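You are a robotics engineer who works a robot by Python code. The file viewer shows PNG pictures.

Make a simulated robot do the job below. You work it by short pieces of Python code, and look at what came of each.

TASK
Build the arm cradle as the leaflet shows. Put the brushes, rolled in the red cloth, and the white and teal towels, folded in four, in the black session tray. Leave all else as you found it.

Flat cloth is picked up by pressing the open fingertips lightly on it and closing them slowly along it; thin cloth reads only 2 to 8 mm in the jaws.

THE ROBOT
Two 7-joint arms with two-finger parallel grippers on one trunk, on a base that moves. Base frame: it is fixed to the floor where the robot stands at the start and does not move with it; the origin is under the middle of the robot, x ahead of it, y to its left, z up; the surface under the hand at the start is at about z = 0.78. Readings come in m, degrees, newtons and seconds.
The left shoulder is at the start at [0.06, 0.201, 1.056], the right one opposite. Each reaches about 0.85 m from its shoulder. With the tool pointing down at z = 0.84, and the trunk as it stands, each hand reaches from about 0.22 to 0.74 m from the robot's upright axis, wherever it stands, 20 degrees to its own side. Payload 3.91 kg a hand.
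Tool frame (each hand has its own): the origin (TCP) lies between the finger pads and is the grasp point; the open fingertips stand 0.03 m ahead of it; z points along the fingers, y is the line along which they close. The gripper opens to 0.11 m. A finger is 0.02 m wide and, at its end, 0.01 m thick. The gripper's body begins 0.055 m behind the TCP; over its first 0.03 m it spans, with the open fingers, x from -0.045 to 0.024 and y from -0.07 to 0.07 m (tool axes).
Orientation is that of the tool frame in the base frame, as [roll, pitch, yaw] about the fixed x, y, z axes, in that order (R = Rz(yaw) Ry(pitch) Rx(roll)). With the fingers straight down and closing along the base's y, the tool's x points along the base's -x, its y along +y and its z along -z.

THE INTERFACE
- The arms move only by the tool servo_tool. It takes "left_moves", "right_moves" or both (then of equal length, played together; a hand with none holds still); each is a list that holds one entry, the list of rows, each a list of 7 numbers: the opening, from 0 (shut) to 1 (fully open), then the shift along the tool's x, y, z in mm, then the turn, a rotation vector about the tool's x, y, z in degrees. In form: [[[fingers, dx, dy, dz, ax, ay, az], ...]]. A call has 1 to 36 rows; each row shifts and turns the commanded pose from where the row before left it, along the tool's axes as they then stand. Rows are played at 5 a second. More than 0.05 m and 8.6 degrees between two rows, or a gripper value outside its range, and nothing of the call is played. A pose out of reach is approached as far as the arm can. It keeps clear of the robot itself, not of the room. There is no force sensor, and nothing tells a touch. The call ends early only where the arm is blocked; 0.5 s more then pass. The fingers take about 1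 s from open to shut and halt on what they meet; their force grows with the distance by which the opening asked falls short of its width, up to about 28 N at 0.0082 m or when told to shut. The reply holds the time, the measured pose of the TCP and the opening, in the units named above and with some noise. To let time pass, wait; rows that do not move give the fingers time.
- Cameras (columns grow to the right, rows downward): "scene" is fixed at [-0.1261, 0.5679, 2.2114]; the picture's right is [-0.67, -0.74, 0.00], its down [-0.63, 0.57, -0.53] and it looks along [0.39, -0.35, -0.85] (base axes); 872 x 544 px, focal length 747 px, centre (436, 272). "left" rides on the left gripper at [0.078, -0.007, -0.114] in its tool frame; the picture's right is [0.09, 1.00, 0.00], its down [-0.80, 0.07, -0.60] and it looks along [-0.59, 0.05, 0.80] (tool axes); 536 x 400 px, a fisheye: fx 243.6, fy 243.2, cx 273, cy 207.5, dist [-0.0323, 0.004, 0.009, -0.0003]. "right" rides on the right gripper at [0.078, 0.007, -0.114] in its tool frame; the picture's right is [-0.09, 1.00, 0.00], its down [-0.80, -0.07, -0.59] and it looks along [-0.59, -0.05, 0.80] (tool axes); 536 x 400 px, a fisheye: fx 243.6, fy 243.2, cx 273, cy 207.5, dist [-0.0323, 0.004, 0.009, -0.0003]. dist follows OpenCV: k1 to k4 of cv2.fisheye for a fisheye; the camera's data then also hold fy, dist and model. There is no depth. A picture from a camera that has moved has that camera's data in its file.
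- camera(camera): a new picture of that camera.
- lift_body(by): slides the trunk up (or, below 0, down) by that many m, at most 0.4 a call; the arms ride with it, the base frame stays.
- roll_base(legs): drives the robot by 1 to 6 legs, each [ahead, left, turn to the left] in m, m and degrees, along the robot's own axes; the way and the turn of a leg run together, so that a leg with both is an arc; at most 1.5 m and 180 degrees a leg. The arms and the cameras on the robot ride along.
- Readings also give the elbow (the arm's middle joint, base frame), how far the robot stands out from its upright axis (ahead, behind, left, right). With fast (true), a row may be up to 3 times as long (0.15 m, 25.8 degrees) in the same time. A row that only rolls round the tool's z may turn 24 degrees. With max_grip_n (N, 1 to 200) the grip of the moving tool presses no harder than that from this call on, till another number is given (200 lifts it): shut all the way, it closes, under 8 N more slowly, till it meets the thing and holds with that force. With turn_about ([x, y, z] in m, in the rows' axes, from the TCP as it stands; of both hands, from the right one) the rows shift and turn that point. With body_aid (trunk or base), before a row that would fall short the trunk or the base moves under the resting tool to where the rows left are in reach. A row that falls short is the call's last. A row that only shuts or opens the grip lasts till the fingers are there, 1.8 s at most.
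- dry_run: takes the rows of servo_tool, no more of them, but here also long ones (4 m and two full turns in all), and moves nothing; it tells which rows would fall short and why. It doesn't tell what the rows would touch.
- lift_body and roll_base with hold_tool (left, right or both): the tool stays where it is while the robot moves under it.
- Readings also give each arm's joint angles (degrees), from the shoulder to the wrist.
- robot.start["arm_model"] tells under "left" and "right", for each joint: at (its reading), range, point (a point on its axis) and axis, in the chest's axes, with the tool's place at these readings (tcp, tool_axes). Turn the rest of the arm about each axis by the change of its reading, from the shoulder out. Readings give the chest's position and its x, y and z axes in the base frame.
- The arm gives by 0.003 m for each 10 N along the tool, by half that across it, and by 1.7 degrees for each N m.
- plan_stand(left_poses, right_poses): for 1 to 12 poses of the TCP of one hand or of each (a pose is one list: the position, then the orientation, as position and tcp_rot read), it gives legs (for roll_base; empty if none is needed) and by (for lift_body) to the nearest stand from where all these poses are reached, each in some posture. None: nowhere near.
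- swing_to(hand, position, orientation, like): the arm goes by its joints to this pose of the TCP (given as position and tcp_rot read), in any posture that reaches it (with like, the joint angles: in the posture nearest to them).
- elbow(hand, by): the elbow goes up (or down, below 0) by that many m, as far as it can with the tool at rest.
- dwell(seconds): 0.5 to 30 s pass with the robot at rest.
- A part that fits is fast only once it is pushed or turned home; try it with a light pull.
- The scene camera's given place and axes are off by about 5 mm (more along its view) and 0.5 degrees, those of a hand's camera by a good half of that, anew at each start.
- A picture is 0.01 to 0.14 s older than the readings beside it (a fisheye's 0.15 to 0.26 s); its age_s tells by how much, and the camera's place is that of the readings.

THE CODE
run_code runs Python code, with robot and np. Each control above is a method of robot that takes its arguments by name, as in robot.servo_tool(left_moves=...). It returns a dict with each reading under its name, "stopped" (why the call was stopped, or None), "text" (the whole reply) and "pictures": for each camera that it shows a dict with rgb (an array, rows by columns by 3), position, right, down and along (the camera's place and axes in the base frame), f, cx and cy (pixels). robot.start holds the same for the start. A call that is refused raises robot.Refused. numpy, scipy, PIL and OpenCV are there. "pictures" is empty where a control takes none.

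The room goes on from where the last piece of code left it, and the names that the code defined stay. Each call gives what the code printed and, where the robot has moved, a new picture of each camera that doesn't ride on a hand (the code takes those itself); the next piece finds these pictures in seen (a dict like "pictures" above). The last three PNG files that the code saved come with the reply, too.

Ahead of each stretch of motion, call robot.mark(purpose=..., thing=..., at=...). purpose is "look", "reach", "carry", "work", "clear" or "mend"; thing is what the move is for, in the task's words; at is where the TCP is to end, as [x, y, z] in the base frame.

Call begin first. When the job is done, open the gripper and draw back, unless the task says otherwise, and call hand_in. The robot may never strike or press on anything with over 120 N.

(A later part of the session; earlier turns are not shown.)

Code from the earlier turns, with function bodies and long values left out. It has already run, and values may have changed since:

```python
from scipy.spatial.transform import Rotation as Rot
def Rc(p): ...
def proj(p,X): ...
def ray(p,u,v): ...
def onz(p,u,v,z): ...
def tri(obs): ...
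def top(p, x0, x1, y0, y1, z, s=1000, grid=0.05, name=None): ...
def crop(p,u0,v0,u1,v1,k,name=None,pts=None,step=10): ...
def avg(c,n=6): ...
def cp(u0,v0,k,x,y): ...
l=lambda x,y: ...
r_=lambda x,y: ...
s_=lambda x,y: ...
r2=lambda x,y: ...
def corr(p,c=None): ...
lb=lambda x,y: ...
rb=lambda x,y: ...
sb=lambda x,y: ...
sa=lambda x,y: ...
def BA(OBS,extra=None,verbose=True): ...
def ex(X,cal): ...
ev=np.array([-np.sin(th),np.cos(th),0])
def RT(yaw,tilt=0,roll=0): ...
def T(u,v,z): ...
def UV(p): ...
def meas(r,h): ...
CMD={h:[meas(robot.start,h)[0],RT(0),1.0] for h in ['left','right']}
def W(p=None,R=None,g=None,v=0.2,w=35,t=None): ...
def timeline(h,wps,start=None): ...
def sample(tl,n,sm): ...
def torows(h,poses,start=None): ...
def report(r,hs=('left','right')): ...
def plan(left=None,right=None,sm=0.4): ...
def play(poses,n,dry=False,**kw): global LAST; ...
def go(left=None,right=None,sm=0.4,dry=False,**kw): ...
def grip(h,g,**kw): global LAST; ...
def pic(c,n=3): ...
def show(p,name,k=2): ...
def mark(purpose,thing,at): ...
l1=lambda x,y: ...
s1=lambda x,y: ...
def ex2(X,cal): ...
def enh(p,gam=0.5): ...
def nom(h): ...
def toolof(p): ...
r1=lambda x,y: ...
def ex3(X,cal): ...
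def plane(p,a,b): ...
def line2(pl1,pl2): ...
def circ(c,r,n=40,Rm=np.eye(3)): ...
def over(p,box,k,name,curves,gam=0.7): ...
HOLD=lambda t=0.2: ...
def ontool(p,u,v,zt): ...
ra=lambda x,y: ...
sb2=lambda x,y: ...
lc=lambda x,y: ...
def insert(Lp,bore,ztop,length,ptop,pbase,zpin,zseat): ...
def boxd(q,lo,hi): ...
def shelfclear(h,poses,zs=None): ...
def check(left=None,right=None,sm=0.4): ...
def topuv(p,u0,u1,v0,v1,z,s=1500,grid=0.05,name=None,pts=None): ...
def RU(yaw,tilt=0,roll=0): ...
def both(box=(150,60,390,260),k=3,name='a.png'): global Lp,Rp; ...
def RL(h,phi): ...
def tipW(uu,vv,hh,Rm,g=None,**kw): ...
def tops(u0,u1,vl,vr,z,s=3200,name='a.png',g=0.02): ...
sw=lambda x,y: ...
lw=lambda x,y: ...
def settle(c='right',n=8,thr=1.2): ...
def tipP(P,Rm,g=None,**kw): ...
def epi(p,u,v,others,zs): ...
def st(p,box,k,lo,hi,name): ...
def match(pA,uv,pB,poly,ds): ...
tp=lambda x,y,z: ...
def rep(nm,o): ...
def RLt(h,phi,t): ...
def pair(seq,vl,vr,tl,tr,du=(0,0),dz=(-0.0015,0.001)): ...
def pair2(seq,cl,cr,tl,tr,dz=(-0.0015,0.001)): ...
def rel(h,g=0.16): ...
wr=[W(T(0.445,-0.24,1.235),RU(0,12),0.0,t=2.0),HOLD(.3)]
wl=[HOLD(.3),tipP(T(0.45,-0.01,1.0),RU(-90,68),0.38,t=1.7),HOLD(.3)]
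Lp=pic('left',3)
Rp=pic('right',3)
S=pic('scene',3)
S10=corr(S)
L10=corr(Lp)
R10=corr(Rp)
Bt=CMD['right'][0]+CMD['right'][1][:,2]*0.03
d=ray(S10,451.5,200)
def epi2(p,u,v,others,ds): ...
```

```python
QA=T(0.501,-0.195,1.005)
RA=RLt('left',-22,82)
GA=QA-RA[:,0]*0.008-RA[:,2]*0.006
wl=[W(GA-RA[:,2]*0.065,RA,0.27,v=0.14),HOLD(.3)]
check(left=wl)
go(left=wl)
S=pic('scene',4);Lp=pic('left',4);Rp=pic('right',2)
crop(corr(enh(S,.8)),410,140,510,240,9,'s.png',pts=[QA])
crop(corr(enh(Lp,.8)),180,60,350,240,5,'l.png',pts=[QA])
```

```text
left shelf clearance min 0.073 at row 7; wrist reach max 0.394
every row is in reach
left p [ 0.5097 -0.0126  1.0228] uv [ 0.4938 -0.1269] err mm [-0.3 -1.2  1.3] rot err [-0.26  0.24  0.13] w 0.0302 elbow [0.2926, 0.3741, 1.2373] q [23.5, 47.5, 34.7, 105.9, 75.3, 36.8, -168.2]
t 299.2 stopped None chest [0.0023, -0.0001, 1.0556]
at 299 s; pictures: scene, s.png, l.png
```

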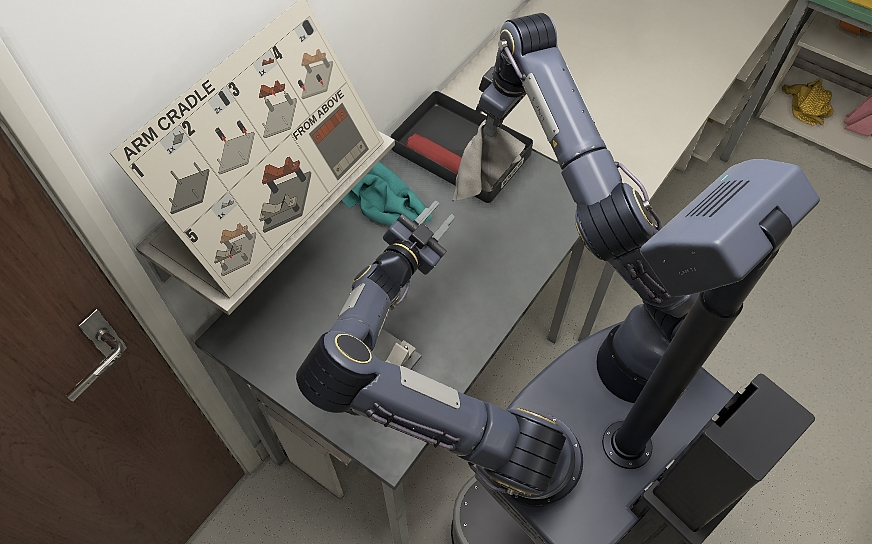

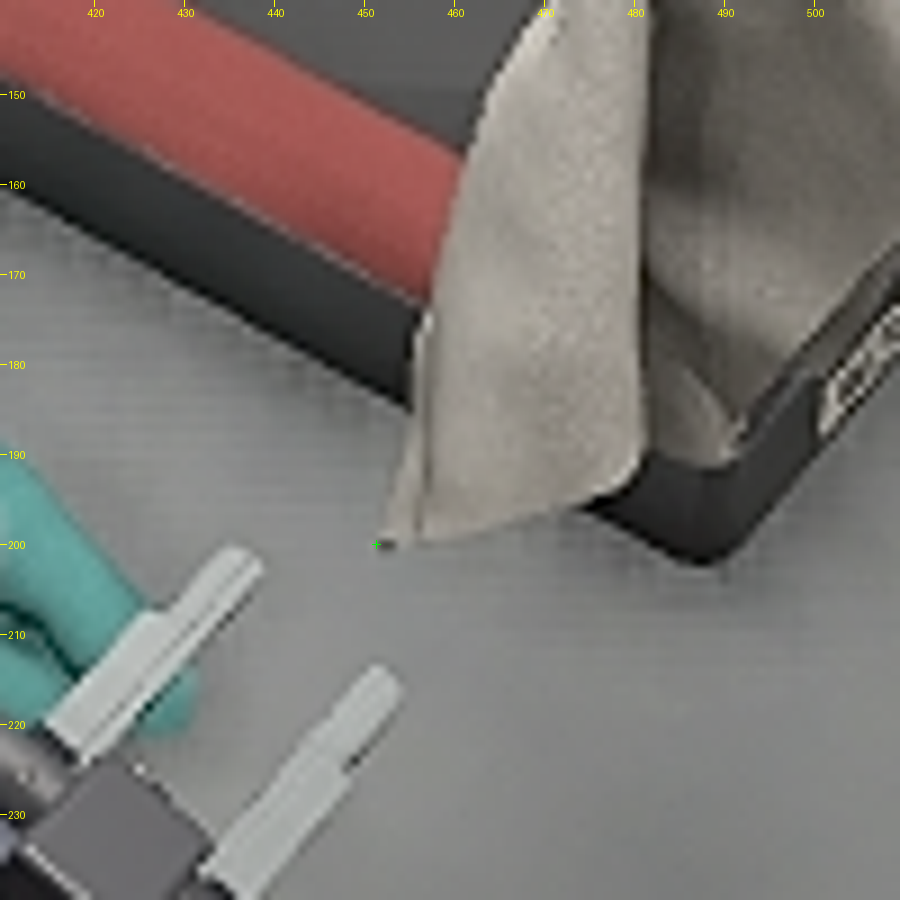

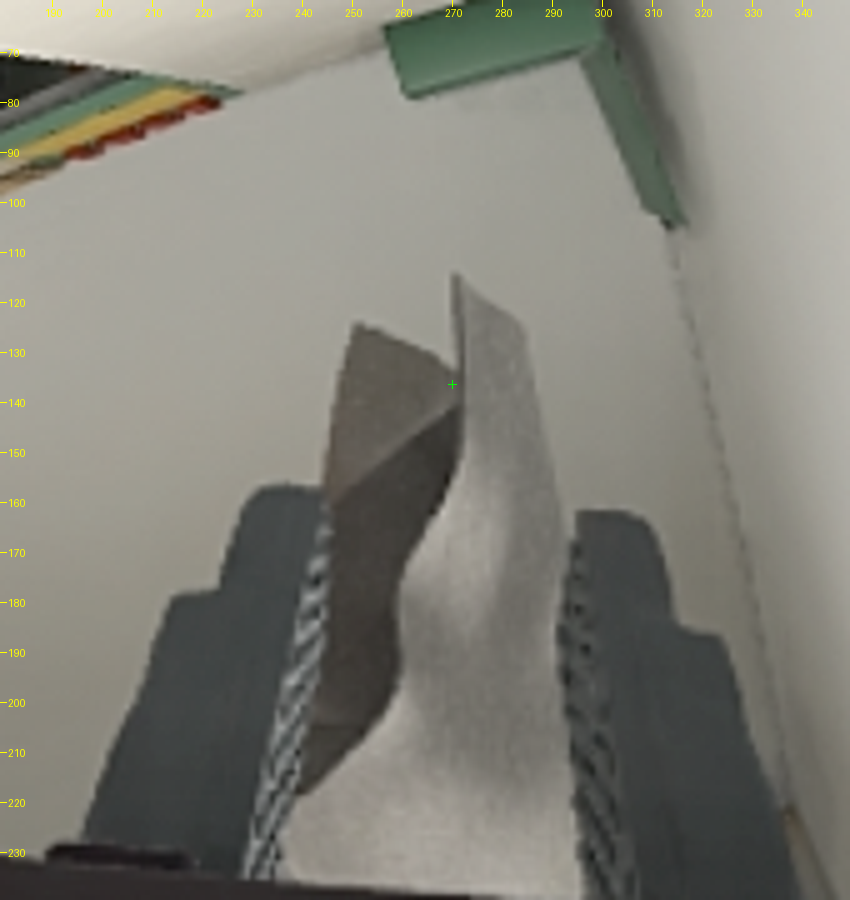

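```python
L11=corr(Lp);S11=corr(S)
def rep(nm,o):
    X,e=tri(o);print(nm,np.round(UV(X),4),[x.tolist() for x in e],round(np.linalg.norm(X-Bt),3),'tool',np.round(RA.T@(X-GA)*1000,1)); return X
rep('D',[(L11,270.3,114),(S11,451.5,200)])
for uv in [(270.3,114),(284,124),(272,150),(260,178),(271,140),(251,124)]:
    d=ray(L11,*uv);print(uv)
    for s in np.arange(0.17,0.27,0.015):
        q=L11['position']+d*s; print(np.round(UV(q),3),np.round(proj(S11,q),1),np.round(proj(L10,q),1),np.round(RA.T@(q-GA)*1000,1),round(np.linalg.norm(q-Bt),3))
```

```text
D [ 0.5068 -0.2054  0.9889] [[0.7, 0.1], [0.2, 0.2]] 0.226 tool [23.5 -0.6 18.7]
(270.3, 114)
[ 0.507 -0.173  0.985] [442.5 211.6] [311.  149.5] [ 31.7  -1.6 -13. ] 0.237
[ 0.507 -0.188  0.987] [446.8 206.4] [308.6 150.4] [27.9 -1.4  1.5] 0.232
[ 0.506 -0.203  0.988] [451.1 201.3] [306.4 151.2] [24.2 -1.2 16. ] 0.227
[ 0.506 -0.218  0.99 ] [455.3 196.2] [304.3 152. ] [20.4 -1.  30.5] 0.224
[ 0.505 -0.232  0.992] [459.6 191.1] [302.4 152.7] [16.6 -0.8 45.1] 0.221
[ 0.505 -0.247  0.993] [463.8 186. ] [300.7 153.4] [12.8 -0.6 59.6] 0.219
[ 0.505 -0.262  0.995] [468. 181.] [299. 154.] [ 9.1 -0.4 74.1] 0.218
(284, 124)
[ 0.514 -0.172  0.994] [439.3 207.7] [315.6 156.9] [ 25.8   8.4 -15.1] 0.231
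[ 0.514 -0.186  0.997] [443.4 202.2] [313.4 158.1] [21.6  9.5 -0.7] 0.225
[ 0.515 -0.201  0.999] [447.5 196.6] [311.3 159.2] [17.3 10.5 13.6] 0.219
[ 0.515 -0.216  1.002] [451.5 191.2] [309.4 160.3] [13.  11.6 27.9] 0.215
[ 0.515 -0.231  1.004] [455.5 185.7] [307.7 161.2] [ 8.7 12.7 42.3] 0.211
[ 0.515 -0.246  1.007] [459.5 180.3] [306.1 162.1] [ 4.4 13.8 56.6] 0.209
[ 0.515 -0.26   1.009] [463.5 174.9] [304.6 162.9] [ 0.1 14.8 70.9] 0.207
(272, 150)
[ 0.501 -0.168  1.009] [443.8 207.4] [305.4 167.1] [  7.9   1.7 -21.2] 0.215
[ 0.5   -0.183  1.013] [448.3 201.8] [302.7 168.7] [ 2.   2.2 -7.4] 0.207
[ 0.499 -0.197  1.017] [452.8 196.2] [300.3 170.3] [-3.9  2.7  6.4] 0.199
[ 0.498 -0.212  1.021] [457.2 190.6] [298.  171.7] [-9.7  3.2 20.2] 0.193
[ 0.497 -0.226  1.024] [461.7 185. ] [295.9 173. ] [-15.6   3.7  34. ] 0.187
[ 0.496 -0.24   1.028] [466.2 179.5] [293.9 174.2] [-21.5   4.2  47.8] 0.183
[ 0.495 -0.255  1.032] [470.6 173.9] [292.1 175.3] [-27.3   4.7  61.6] 0.18
(260, 178)
[ 0.488 -0.162  1.025] [447.6 208. ] [295.  178.2] [-10.3  -5.  -30.1] 0.201
[ 0.486 -0.176  1.03 ] [452.5 202.4] [291.8 180.3] [-17.7  -5.1 -17.1] 0.19
[ 0.483 -0.19   1.035] [457.4 196.7] [288.8 182.3] [-25.2  -5.2  -4.1] 0.181
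[ 0.481 -0.204  1.04 ] [462.4 191.1] [286.1 184.2] [-32.7  -5.3   8.9] 0.172
[ 0.479 -0.217  1.045] [467.2 185.4] [283.6 185.9] [-40.1  -5.4  21.9] 0.164
[ 0.477 -0.231  1.05 ] [472.1 179.8] [281.3 187.5] [-47.6  -5.5  34.9] 0.158
[ 0.475 -0.245  1.055] [477.  174.1] [279.1 189. ] [-55.1  -5.6  47.9] 0.152
(271, 140)
[ 0.502 -0.17   1.003] [443.6 208.6] [306.7 162.1] [ 14.3   0.5 -18.6] 0.221
[ 0.502 -0.184  1.006] [448.1 203.1] [304.1 163.5] [ 9.   0.8 -4.5] 0.214
[ 0.501 -0.199  1.009] [452.6 197.6] [301.6 164.9] [3.7 1.2 9.5] 0.207
[ 0.5   -0.214  1.012] [457.  192.1] [299.4 166.1] [-1.6  1.6 23.5] 0.201
[ 0.499 -0.228  1.015] [461.5 186.7] [297.3 167.2] [-6.9  2.  37.5] 0.197
[ 0.498 -0.243  1.019] [465.9 181.3] [295.4 168.3] [-12.2   2.4  51.6] 0.193
[ 0.497 -0.258  1.022] [470.2 175.9] [293.7 169.3] [-17.5   2.7  65.6] 0.19
(251, 124)
[ 0.493 -0.171  0.988] [448.  214.7] [300.3 150.3] [ 24.  -14.2 -15.5] 0.232
[ 0.491 -0.186  0.99 ] [452.8 209.7] [297.4 151.3] [ 19.6 -15.1  -1.2] 0.226
[ 0.489 -0.201  0.992] [457.6 204.8] [294.7 152.2] [ 15.2 -16.   13.1] 0.221
[ 0.487 -0.216  0.993] [462.4 199.9] [292.2 153. ] [ 10.7 -16.9  27.4] 0.217
[ 0.486 -0.231  0.995] [467.1 195. ] [290.  153.8] [  6.3 -17.9  41.7] 0.213
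[ 0.484 -0.245  0.997] [471.8 190.2] [287.8 154.5] [  1.8 -18.8  56. ] 0.211
[ 0.482 -0.26   0.999] [476.5 185.3] [285.9 155.2] [ -2.6 -19.7  70.3] 0.21
at 299 s; pictures: none, as the robot has not moved
```

```python
QA=T(0.5068,-0.2054,0.9889)
RA=RLt('left',-8,100)
GA=QA-RA@np.array([0.008,-0.003,0.008])
wl=[W(GA-RA[:,2]*0.04,RA,0.25,t=1.0),W(GA,RA,v=0.06),HOLD(.3)]
check(left=wl)
mark('mend','white towel corner',GA)
go(left=wl,sm=0.3)
S=pic('scene',4);Lp=pic('left',4);Rp=pic('right',2)
crop(corr(enh(S,.8)),410,150,510,250,9,'s.png',pts=[QA])
crop(corr(enh(Lp,.8)),200,100,350,240,6,'l.png',pts=[QA])
```

```text
left shelf clearance min 0.071 at row 1; wrist reach max 0.457
every row is in reach
left p [ 0.5399 -0.0774  0.9982] uv [ 0.5087 -0.1969] err mm [-0.  -0.8  2.5] rot err [-0.17  0.24  0.07] w 0.0279 elbow [0.3553, 0.3369, 1.1329] q [19.1, 68.8, 36.5, 91.6, 77.3, 47.6, -164.5]
t 301.7 stopped None chest [0.0025, -0.0003, 1.0556]
at 302 s; pictures: scene, s.png, l.png
```

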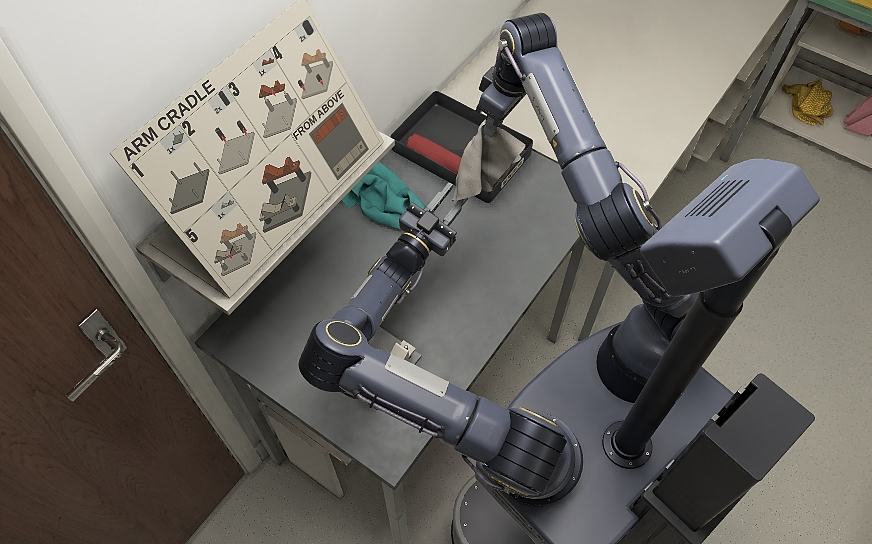

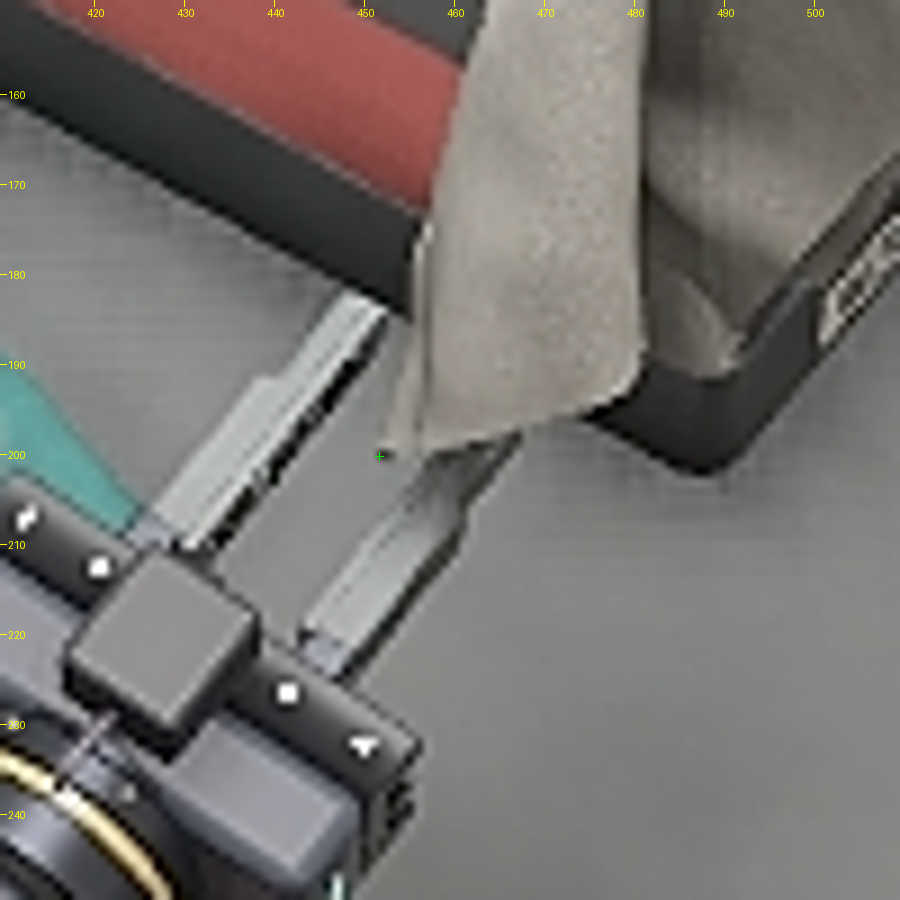

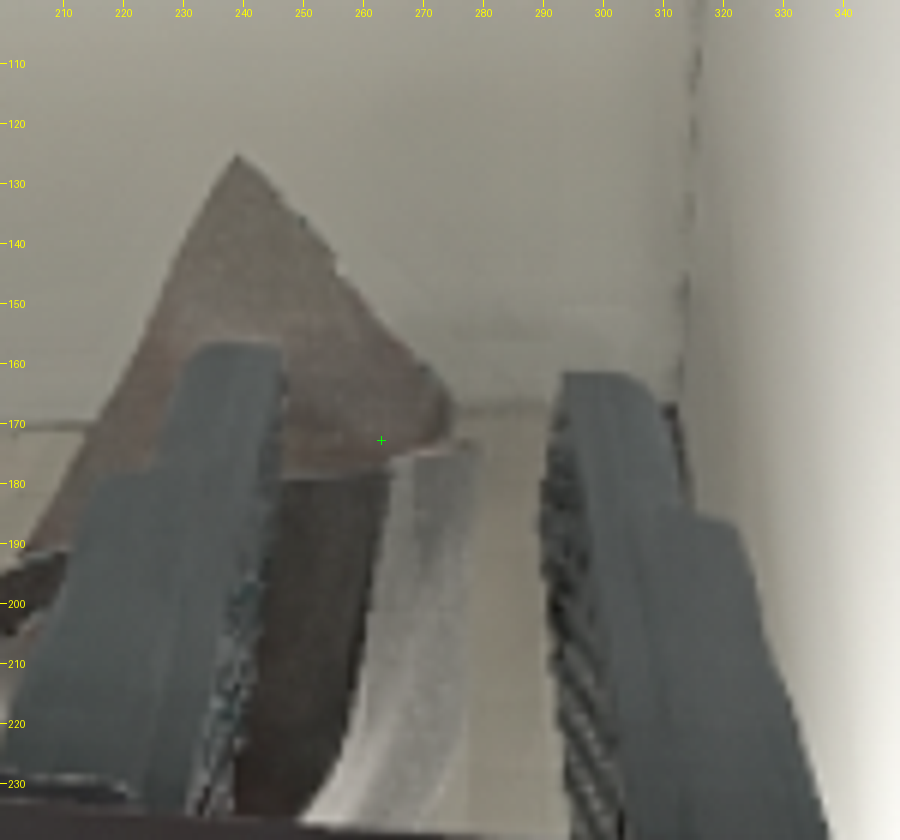

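```python
G2=GA+RA@np.array([-0.002,0,0.003])
go(left=[W(G2,RA,0.0,t=0.6),HOLD(.6)],sm=0.2,max_grip_n=15)
both((200,100,350,240),4,'a.png')
wl=[tipP(T(0.48,-0.12,1.06),RU(-90,60),t=1.4),tipP(T(0.44,-0.09,1.215),RU(-90,0),t=1.8),HOLD(1.6)]
wr=[tipP(T(0.445,-0.26,1.19),RU(10,12),t=1.4),tipP(T(0.44,-0.265,1.13),RU(30,20),t=1.8),tipP(T(0.44,-0.265,1.13),RU(30,20),0.38,t=0.4),HOLD(.4),tipP(T(0.43,-0.33,1.14),RU(40,30),t=0.8)]
check(left=wl,right=wr)
```

```text
left p [ 0.5396 -0.0805  0.9997] uv [ 0.5077 -0.1998] err mm [-0.6 -1.2  1.5] rot err [0.04 0.33 0.18] w 0.002 elbow [0.3605, 0.3401, 1.1399] q [18.7, 68.6, 36.7, 91.5, 77.6, 47.1, -164.4]
t 304.3 stopped None chest [0.0025, -0.0003, 1.0556]
left shelf clearance min 0.050 at row 4; wrist reach max 0.586
right shelf clearance min 0.138 at row 0; wrist reach max 0.544
every row is in reach
at 304 s; pictures: scene, a.png
```

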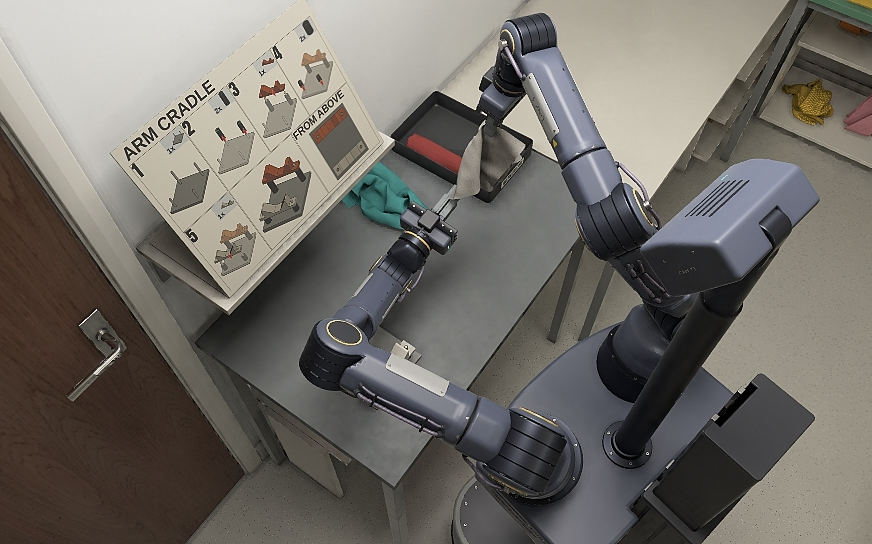

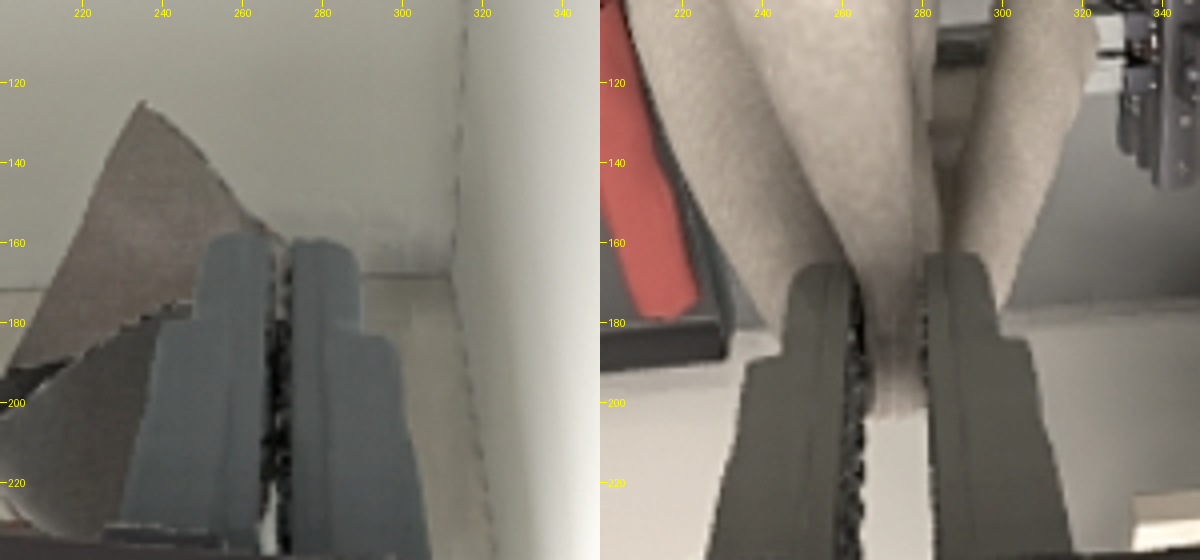

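```python
wl=[tipP(T(0.475,-0.12,1.06),RU(-90,60),t=1.4),tipP(T(0.44,-0.09,1.215),RU(-90,0),t=1.7),HOLD(.5)]
wr=[tipP(T(0.445,-0.26,1.19),RU(10,12),t=1.4),tipP(T(0.44,-0.262,1.13),RU(30,20),t=1.7),tipP(T(0.44,-0.262,1.13),RU(30,20),0.38,t=0.4),HOLD(.4),tipP(T(0.43,-0.33,1.11),RU(50,36),t=0.9),tipP(T(0.43,-0.31,1.0),RU(90,70),t=1.5),HOLD(.3)]
check(left=wl,right=wr)
mark('mend','white towel',T(0.44,-0.09,1.245))
go(left=wl,right=wr)
settle()
Lp=pic('left',3); Rp=pic('right',3);S=pic('scene',3)
crop(enh(S,.8),380,130,560,320,5,'s.png',step=10)
show(Lp,'l.png'); show(Rp,'r.png')
```

```text
left shelf clearance min 0.053 at row 4; wrist reach max 0.586
right shelf clearance min 0.138 at row 0; wrist reach max 0.544
every row is in reach
left p [0.4487 0.01   1.2466] uv [ 0.4394 -0.0912] err mm [-0.3 -1.3  1.6] rot err [-0.04  0.19 -0.  ] w 0.002 elbow [0.2041, 0.1859, 1.3613] q [-39.7, 33.6, -1.1, 51.7, -15.5, 107.0, -41.2]
right p [ 0.4954 -0.2332  1.0098] uv [ 0.4302 -0.3387] err mm [ 0.3 -0.4 -0.5] rot err [ 0.05  0.22 -0.34] w 0.0415 elbow [0.313, -0.2946, 1.2609] q [3.8, 48.6, -33.6, 72.7, -124.9, -108.8, 39.8]
t 312.4 stopped None chest [0.0027, -0.0007, 1.056]
settle 3 0
at 315 s; pictures: scene, s.png, l.png, r.png
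```

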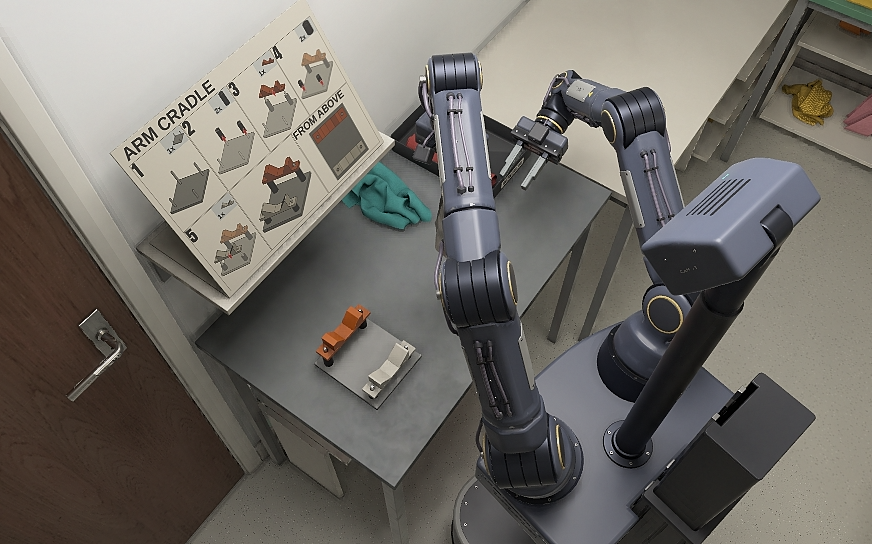

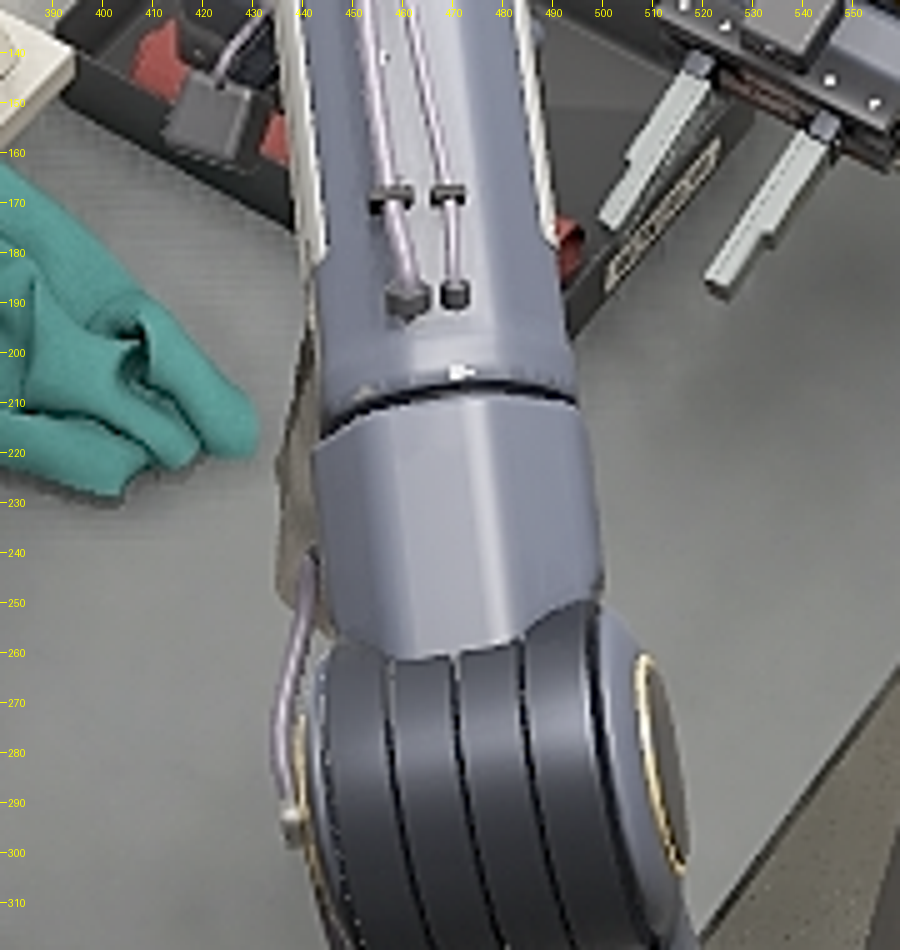

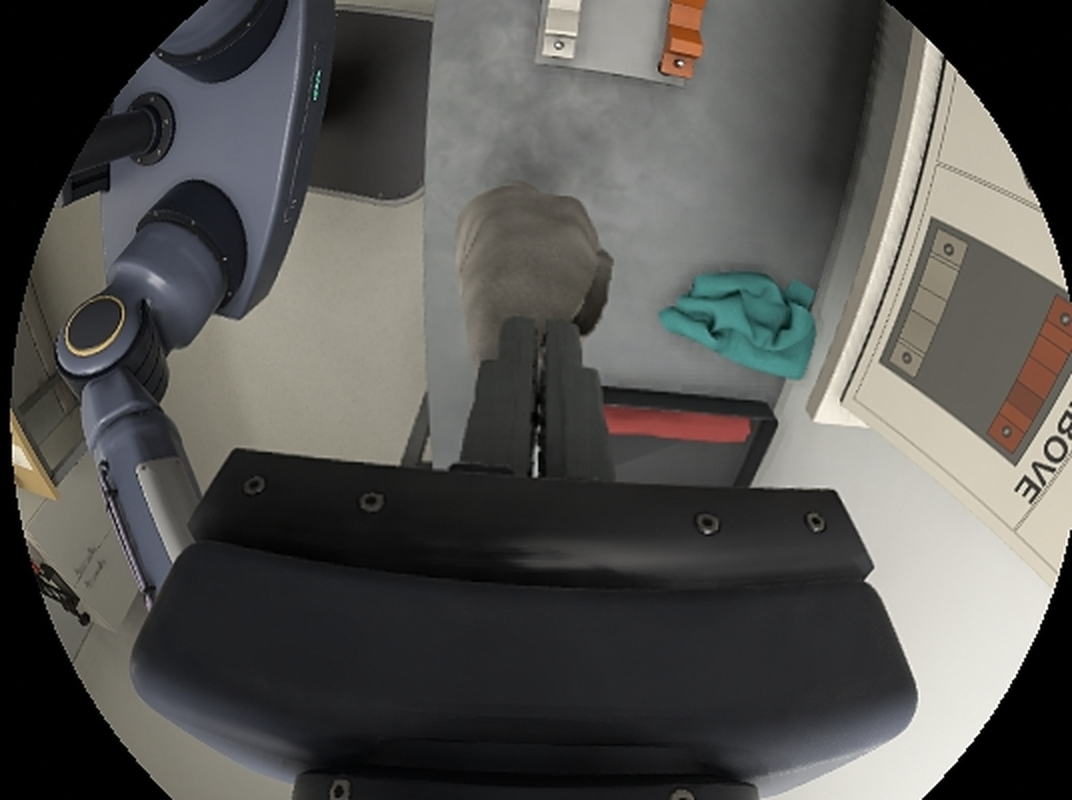

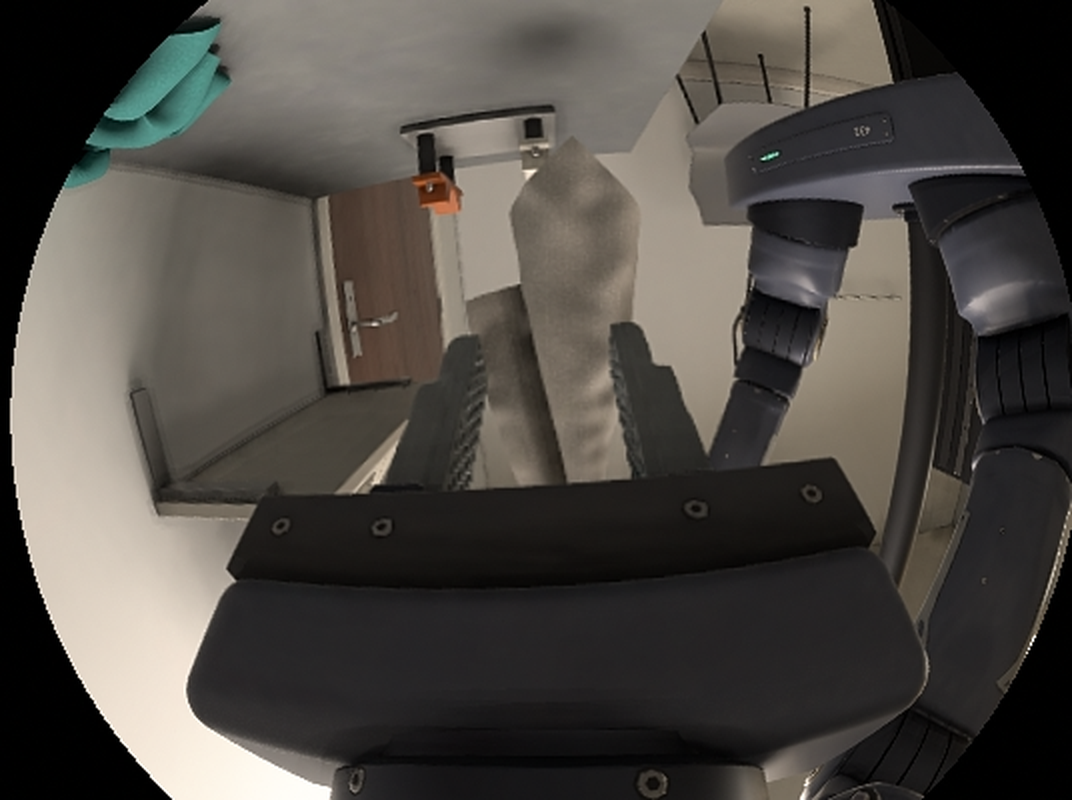

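```python
S12=corr(S);L12=corr(Lp);R12=corr(Rp)
Bt=CMD['left'][0]+CMD['left'][1][:,2]*0.03
crop(enh(Lp,.7),215,80,325,195,8,'l.png',step=10)
crop(enh(Rp,.7),215,60,335,250,5,'r.png',step=10)
crop(enh(S,.8),420,170,470,270,10,'s.png',step=5)
for uv in [(233.5,148),(260,142),(243,200)]:
    print(uv); epi2(R12,*uv,[S12,L12],np.arange(0.24,0.42,0.02))
```

```text
(233.5, 148)
[ 0.47  -0.239  0.977] [[475.4, 201.2], [281.8, 182.5]] 0.283
[ 0.474 -0.22   0.977] [[468.5, 206.4], [285.1, 173.5]] 0.273
[ 0.478 -0.2    0.977] [[461.6, 211.6], [288.7, 164.0]] 0.265
[ 0.482 -0.181  0.978] [[454.7, 216.9], [292.3, 154.2]] 0.258
[ 0.486 -0.161  0.978] [[447.6, 222.3], [296.1, 144.1]] 0.252
[ 0.49  -0.142  0.978] [[440.5, 227.7], [300.0, 133.6]] 0.247
[ 0.494 -0.122  0.979] [[433.4, 233.2], [304.1, 122.8]] 0.245
[ 0.498 -0.102  0.979] [[426.1, 238.7], [308.2, 111.8]] 0.243
[ 0.502 -0.083  0.979] [[418.8, 244.3], [312.3, 100.7]] 0.244
(260, 142)
[ 0.444 -0.236  0.974] [[484.8, 209.0], [267.7, 178.8]] 0.282
[ 0.446 -0.216  0.974] [[478.8, 215.0], [269.6, 169.4]] 0.272
[ 0.448 -0.196  0.974] [[472.7, 221.0], [271.6, 159.5]] 0.263
[ 0.45  -0.176  0.974] [[466.5, 227.0], [273.6, 149.2]] 0.256
[ 0.452 -0.156  0.974] [[460.3, 233.1], [275.7, 138.6]] 0.25
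[ 0.453 -0.136  0.974] [[454.0, 239.3], [278.0, 127.6]] 0.245
[ 0.455 -0.116  0.974] [[447.7, 245.6], [280.3, 116.3]] 0.242
[ 0.457 -0.096  0.975] [[441.3, 251.9], [282.6, 104.8]] 0.241
[ 0.459 -0.076  0.975] [[434.8, 258.3], [285.1, 93.1]] 0.241
(243, 200)
[ 0.466 -0.245  1.028] [[479.9, 184.7], [279.7, 201.2]] 0.244
[ 0.47  -0.226  1.033] [[473.3, 188.5], [283.2, 193.3]] 0.229
[ 0.473 -0.207  1.037] [[466.6, 192.4], [287.0, 184.9]] 0.215
[ 0.477 -0.188  1.042] [[459.8, 196.4], [291.0, 175.8]] 0.202
[ 0.481 -0.169  1.047] [[452.8, 200.4], [295.4, 166.1]] 0.19
[ 0.484 -0.15   1.051] [[445.8, 204.5], [300.0, 155.8]] 0.18
[ 0.488 -0.131  1.056] [[438.7, 208.7], [305.0, 144.7]] 0.171
[ 0.492 -0.112  1.061] [[431.4, 212.9], [310.2, 133.0]] 0.164
[ 0.495 -0.093  1.065] [[424.0, 217.2], [315.7, 120.5]] 0.159
at 315 s; pictures: l.png, r.png, s.png
```

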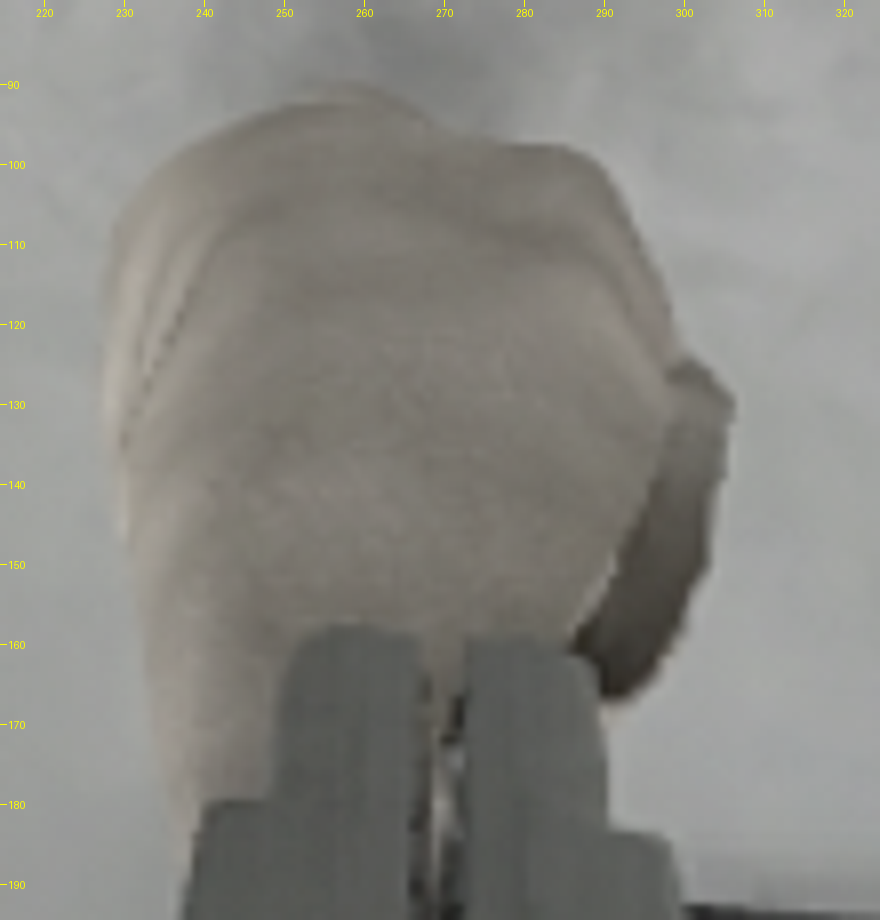

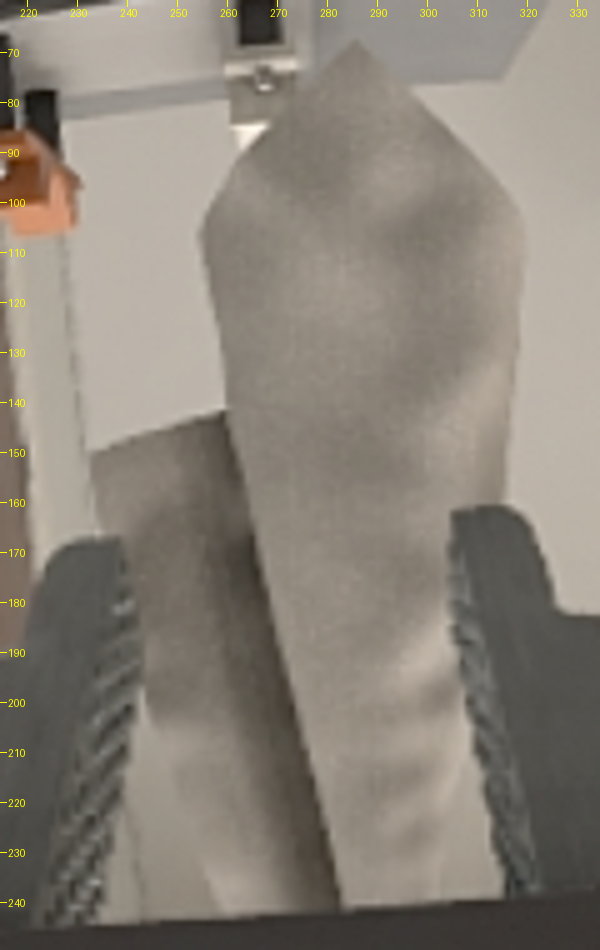

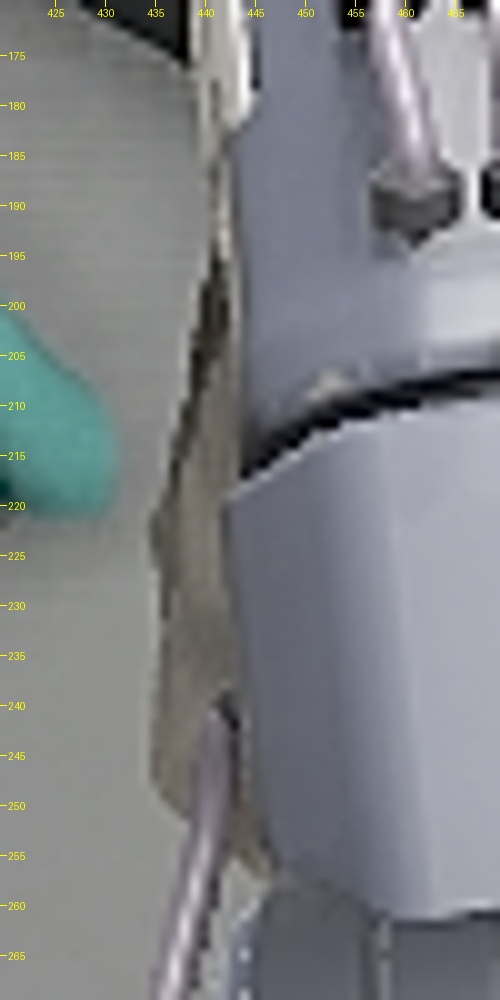

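```python
E=rep('E',[(R12,232,150),(L12,306,130),(S12,434.5,223)])
E=rep('E',[(R12,232,150),(L12,306,130)])
E2=rep('E2',[(R12,250,144),(L12,300,124)])
rot=-80
Q=Bt+Rot.from_euler('z',rot,degrees=True).apply(E-Bt);print(UV(Q))
wl=[tipP(Bt,RU(-90+rot,0),t=2.2),HOLD(.3)]
wr=[tipP(Q-ev*0.085+[0,0,0.012],RU(90,85),0.3,t=2.2),HOLD(.3)]
check(left=wl,right=wr)
```

```text
E [ 0.4986 -0.135   0.9841] [[-2.8, 2.5], [-0.0, 1.6], [0.8, 3.3]] 0.242 tool [ -0.7 -11.7 -62. ]
E [ 0.4967 -0.1325  0.9816] [[-1.4, 0.5], [-1.2, -0.5]] 0.244 tool [  1.1 -14.  -64.8]
E2 [ 0.4787 -0.1234  0.9774] [[-6.3, 1.9], [-5.7, -1.6]] 0.243 tool [  1.1 -32.4 -74.1]
[ 0.408  -0.1532  0.9816]
left shelf clearance min 0.081 at row 13; wrist reach max 0.585
right shelf clearance min 0.249 at row 12; wrist reach max 0.526
every row is in reach
at 315 s; pictures: scene
```

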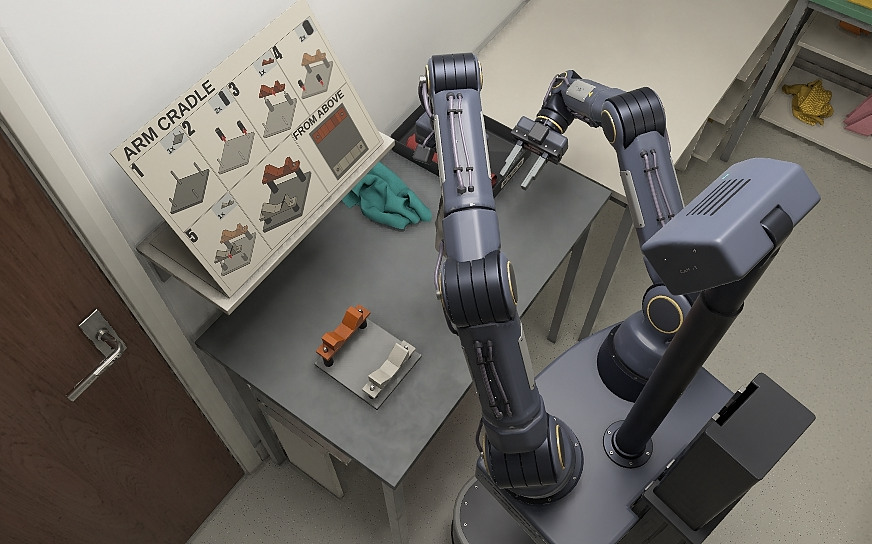

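```python
mark('mend','white towel second corner',Q)
go(left=wl,right=wr)
settle()
Lp=pic('left',3); Rp=pic('right',3);S=pic('scene',3)
crop(enh(S,.8),420,170,540,300,7,'s.png',step=10)
crop(corr(enh(Lp,.7)),190,60,350,220,6,'l.png',step=10,pts=[Q])
crop(corr(enh(Rp,.7)),180,20,350,250,4,'r.png',step=10,pts=[Q])
```

```text
left p [0.4483 0.0102 1.2467] uv [ 0.4391 -0.0909] err mm [-0.7 -1.1  1.7] rot err [0.2 0.3 0.2] w 0.002 elbow [0.2196, 0.2052, 1.3515] q [-32.3, 34.0, 14.2, 51.7, -23.2, 108.6, -116.5]
right p [ 0.4566 -0.1693  0.9956] uv [ 0.4068 -0.2677] err mm [-1.2  0.2 -0.6] rot err [-0.19 -0.07 -0.1 ] w 0.0336 elbow [0.3094, -0.312, 1.2571] q [8.0, 48.1, -20.1, 86.7, -122.5, -103.8, 35.0]
t 318.1 stopped None chest [0.0027, -0.0007, 1.0556]
settle 4 0
at 321 s; pictures: scene, s.png, l.png, r.png
```

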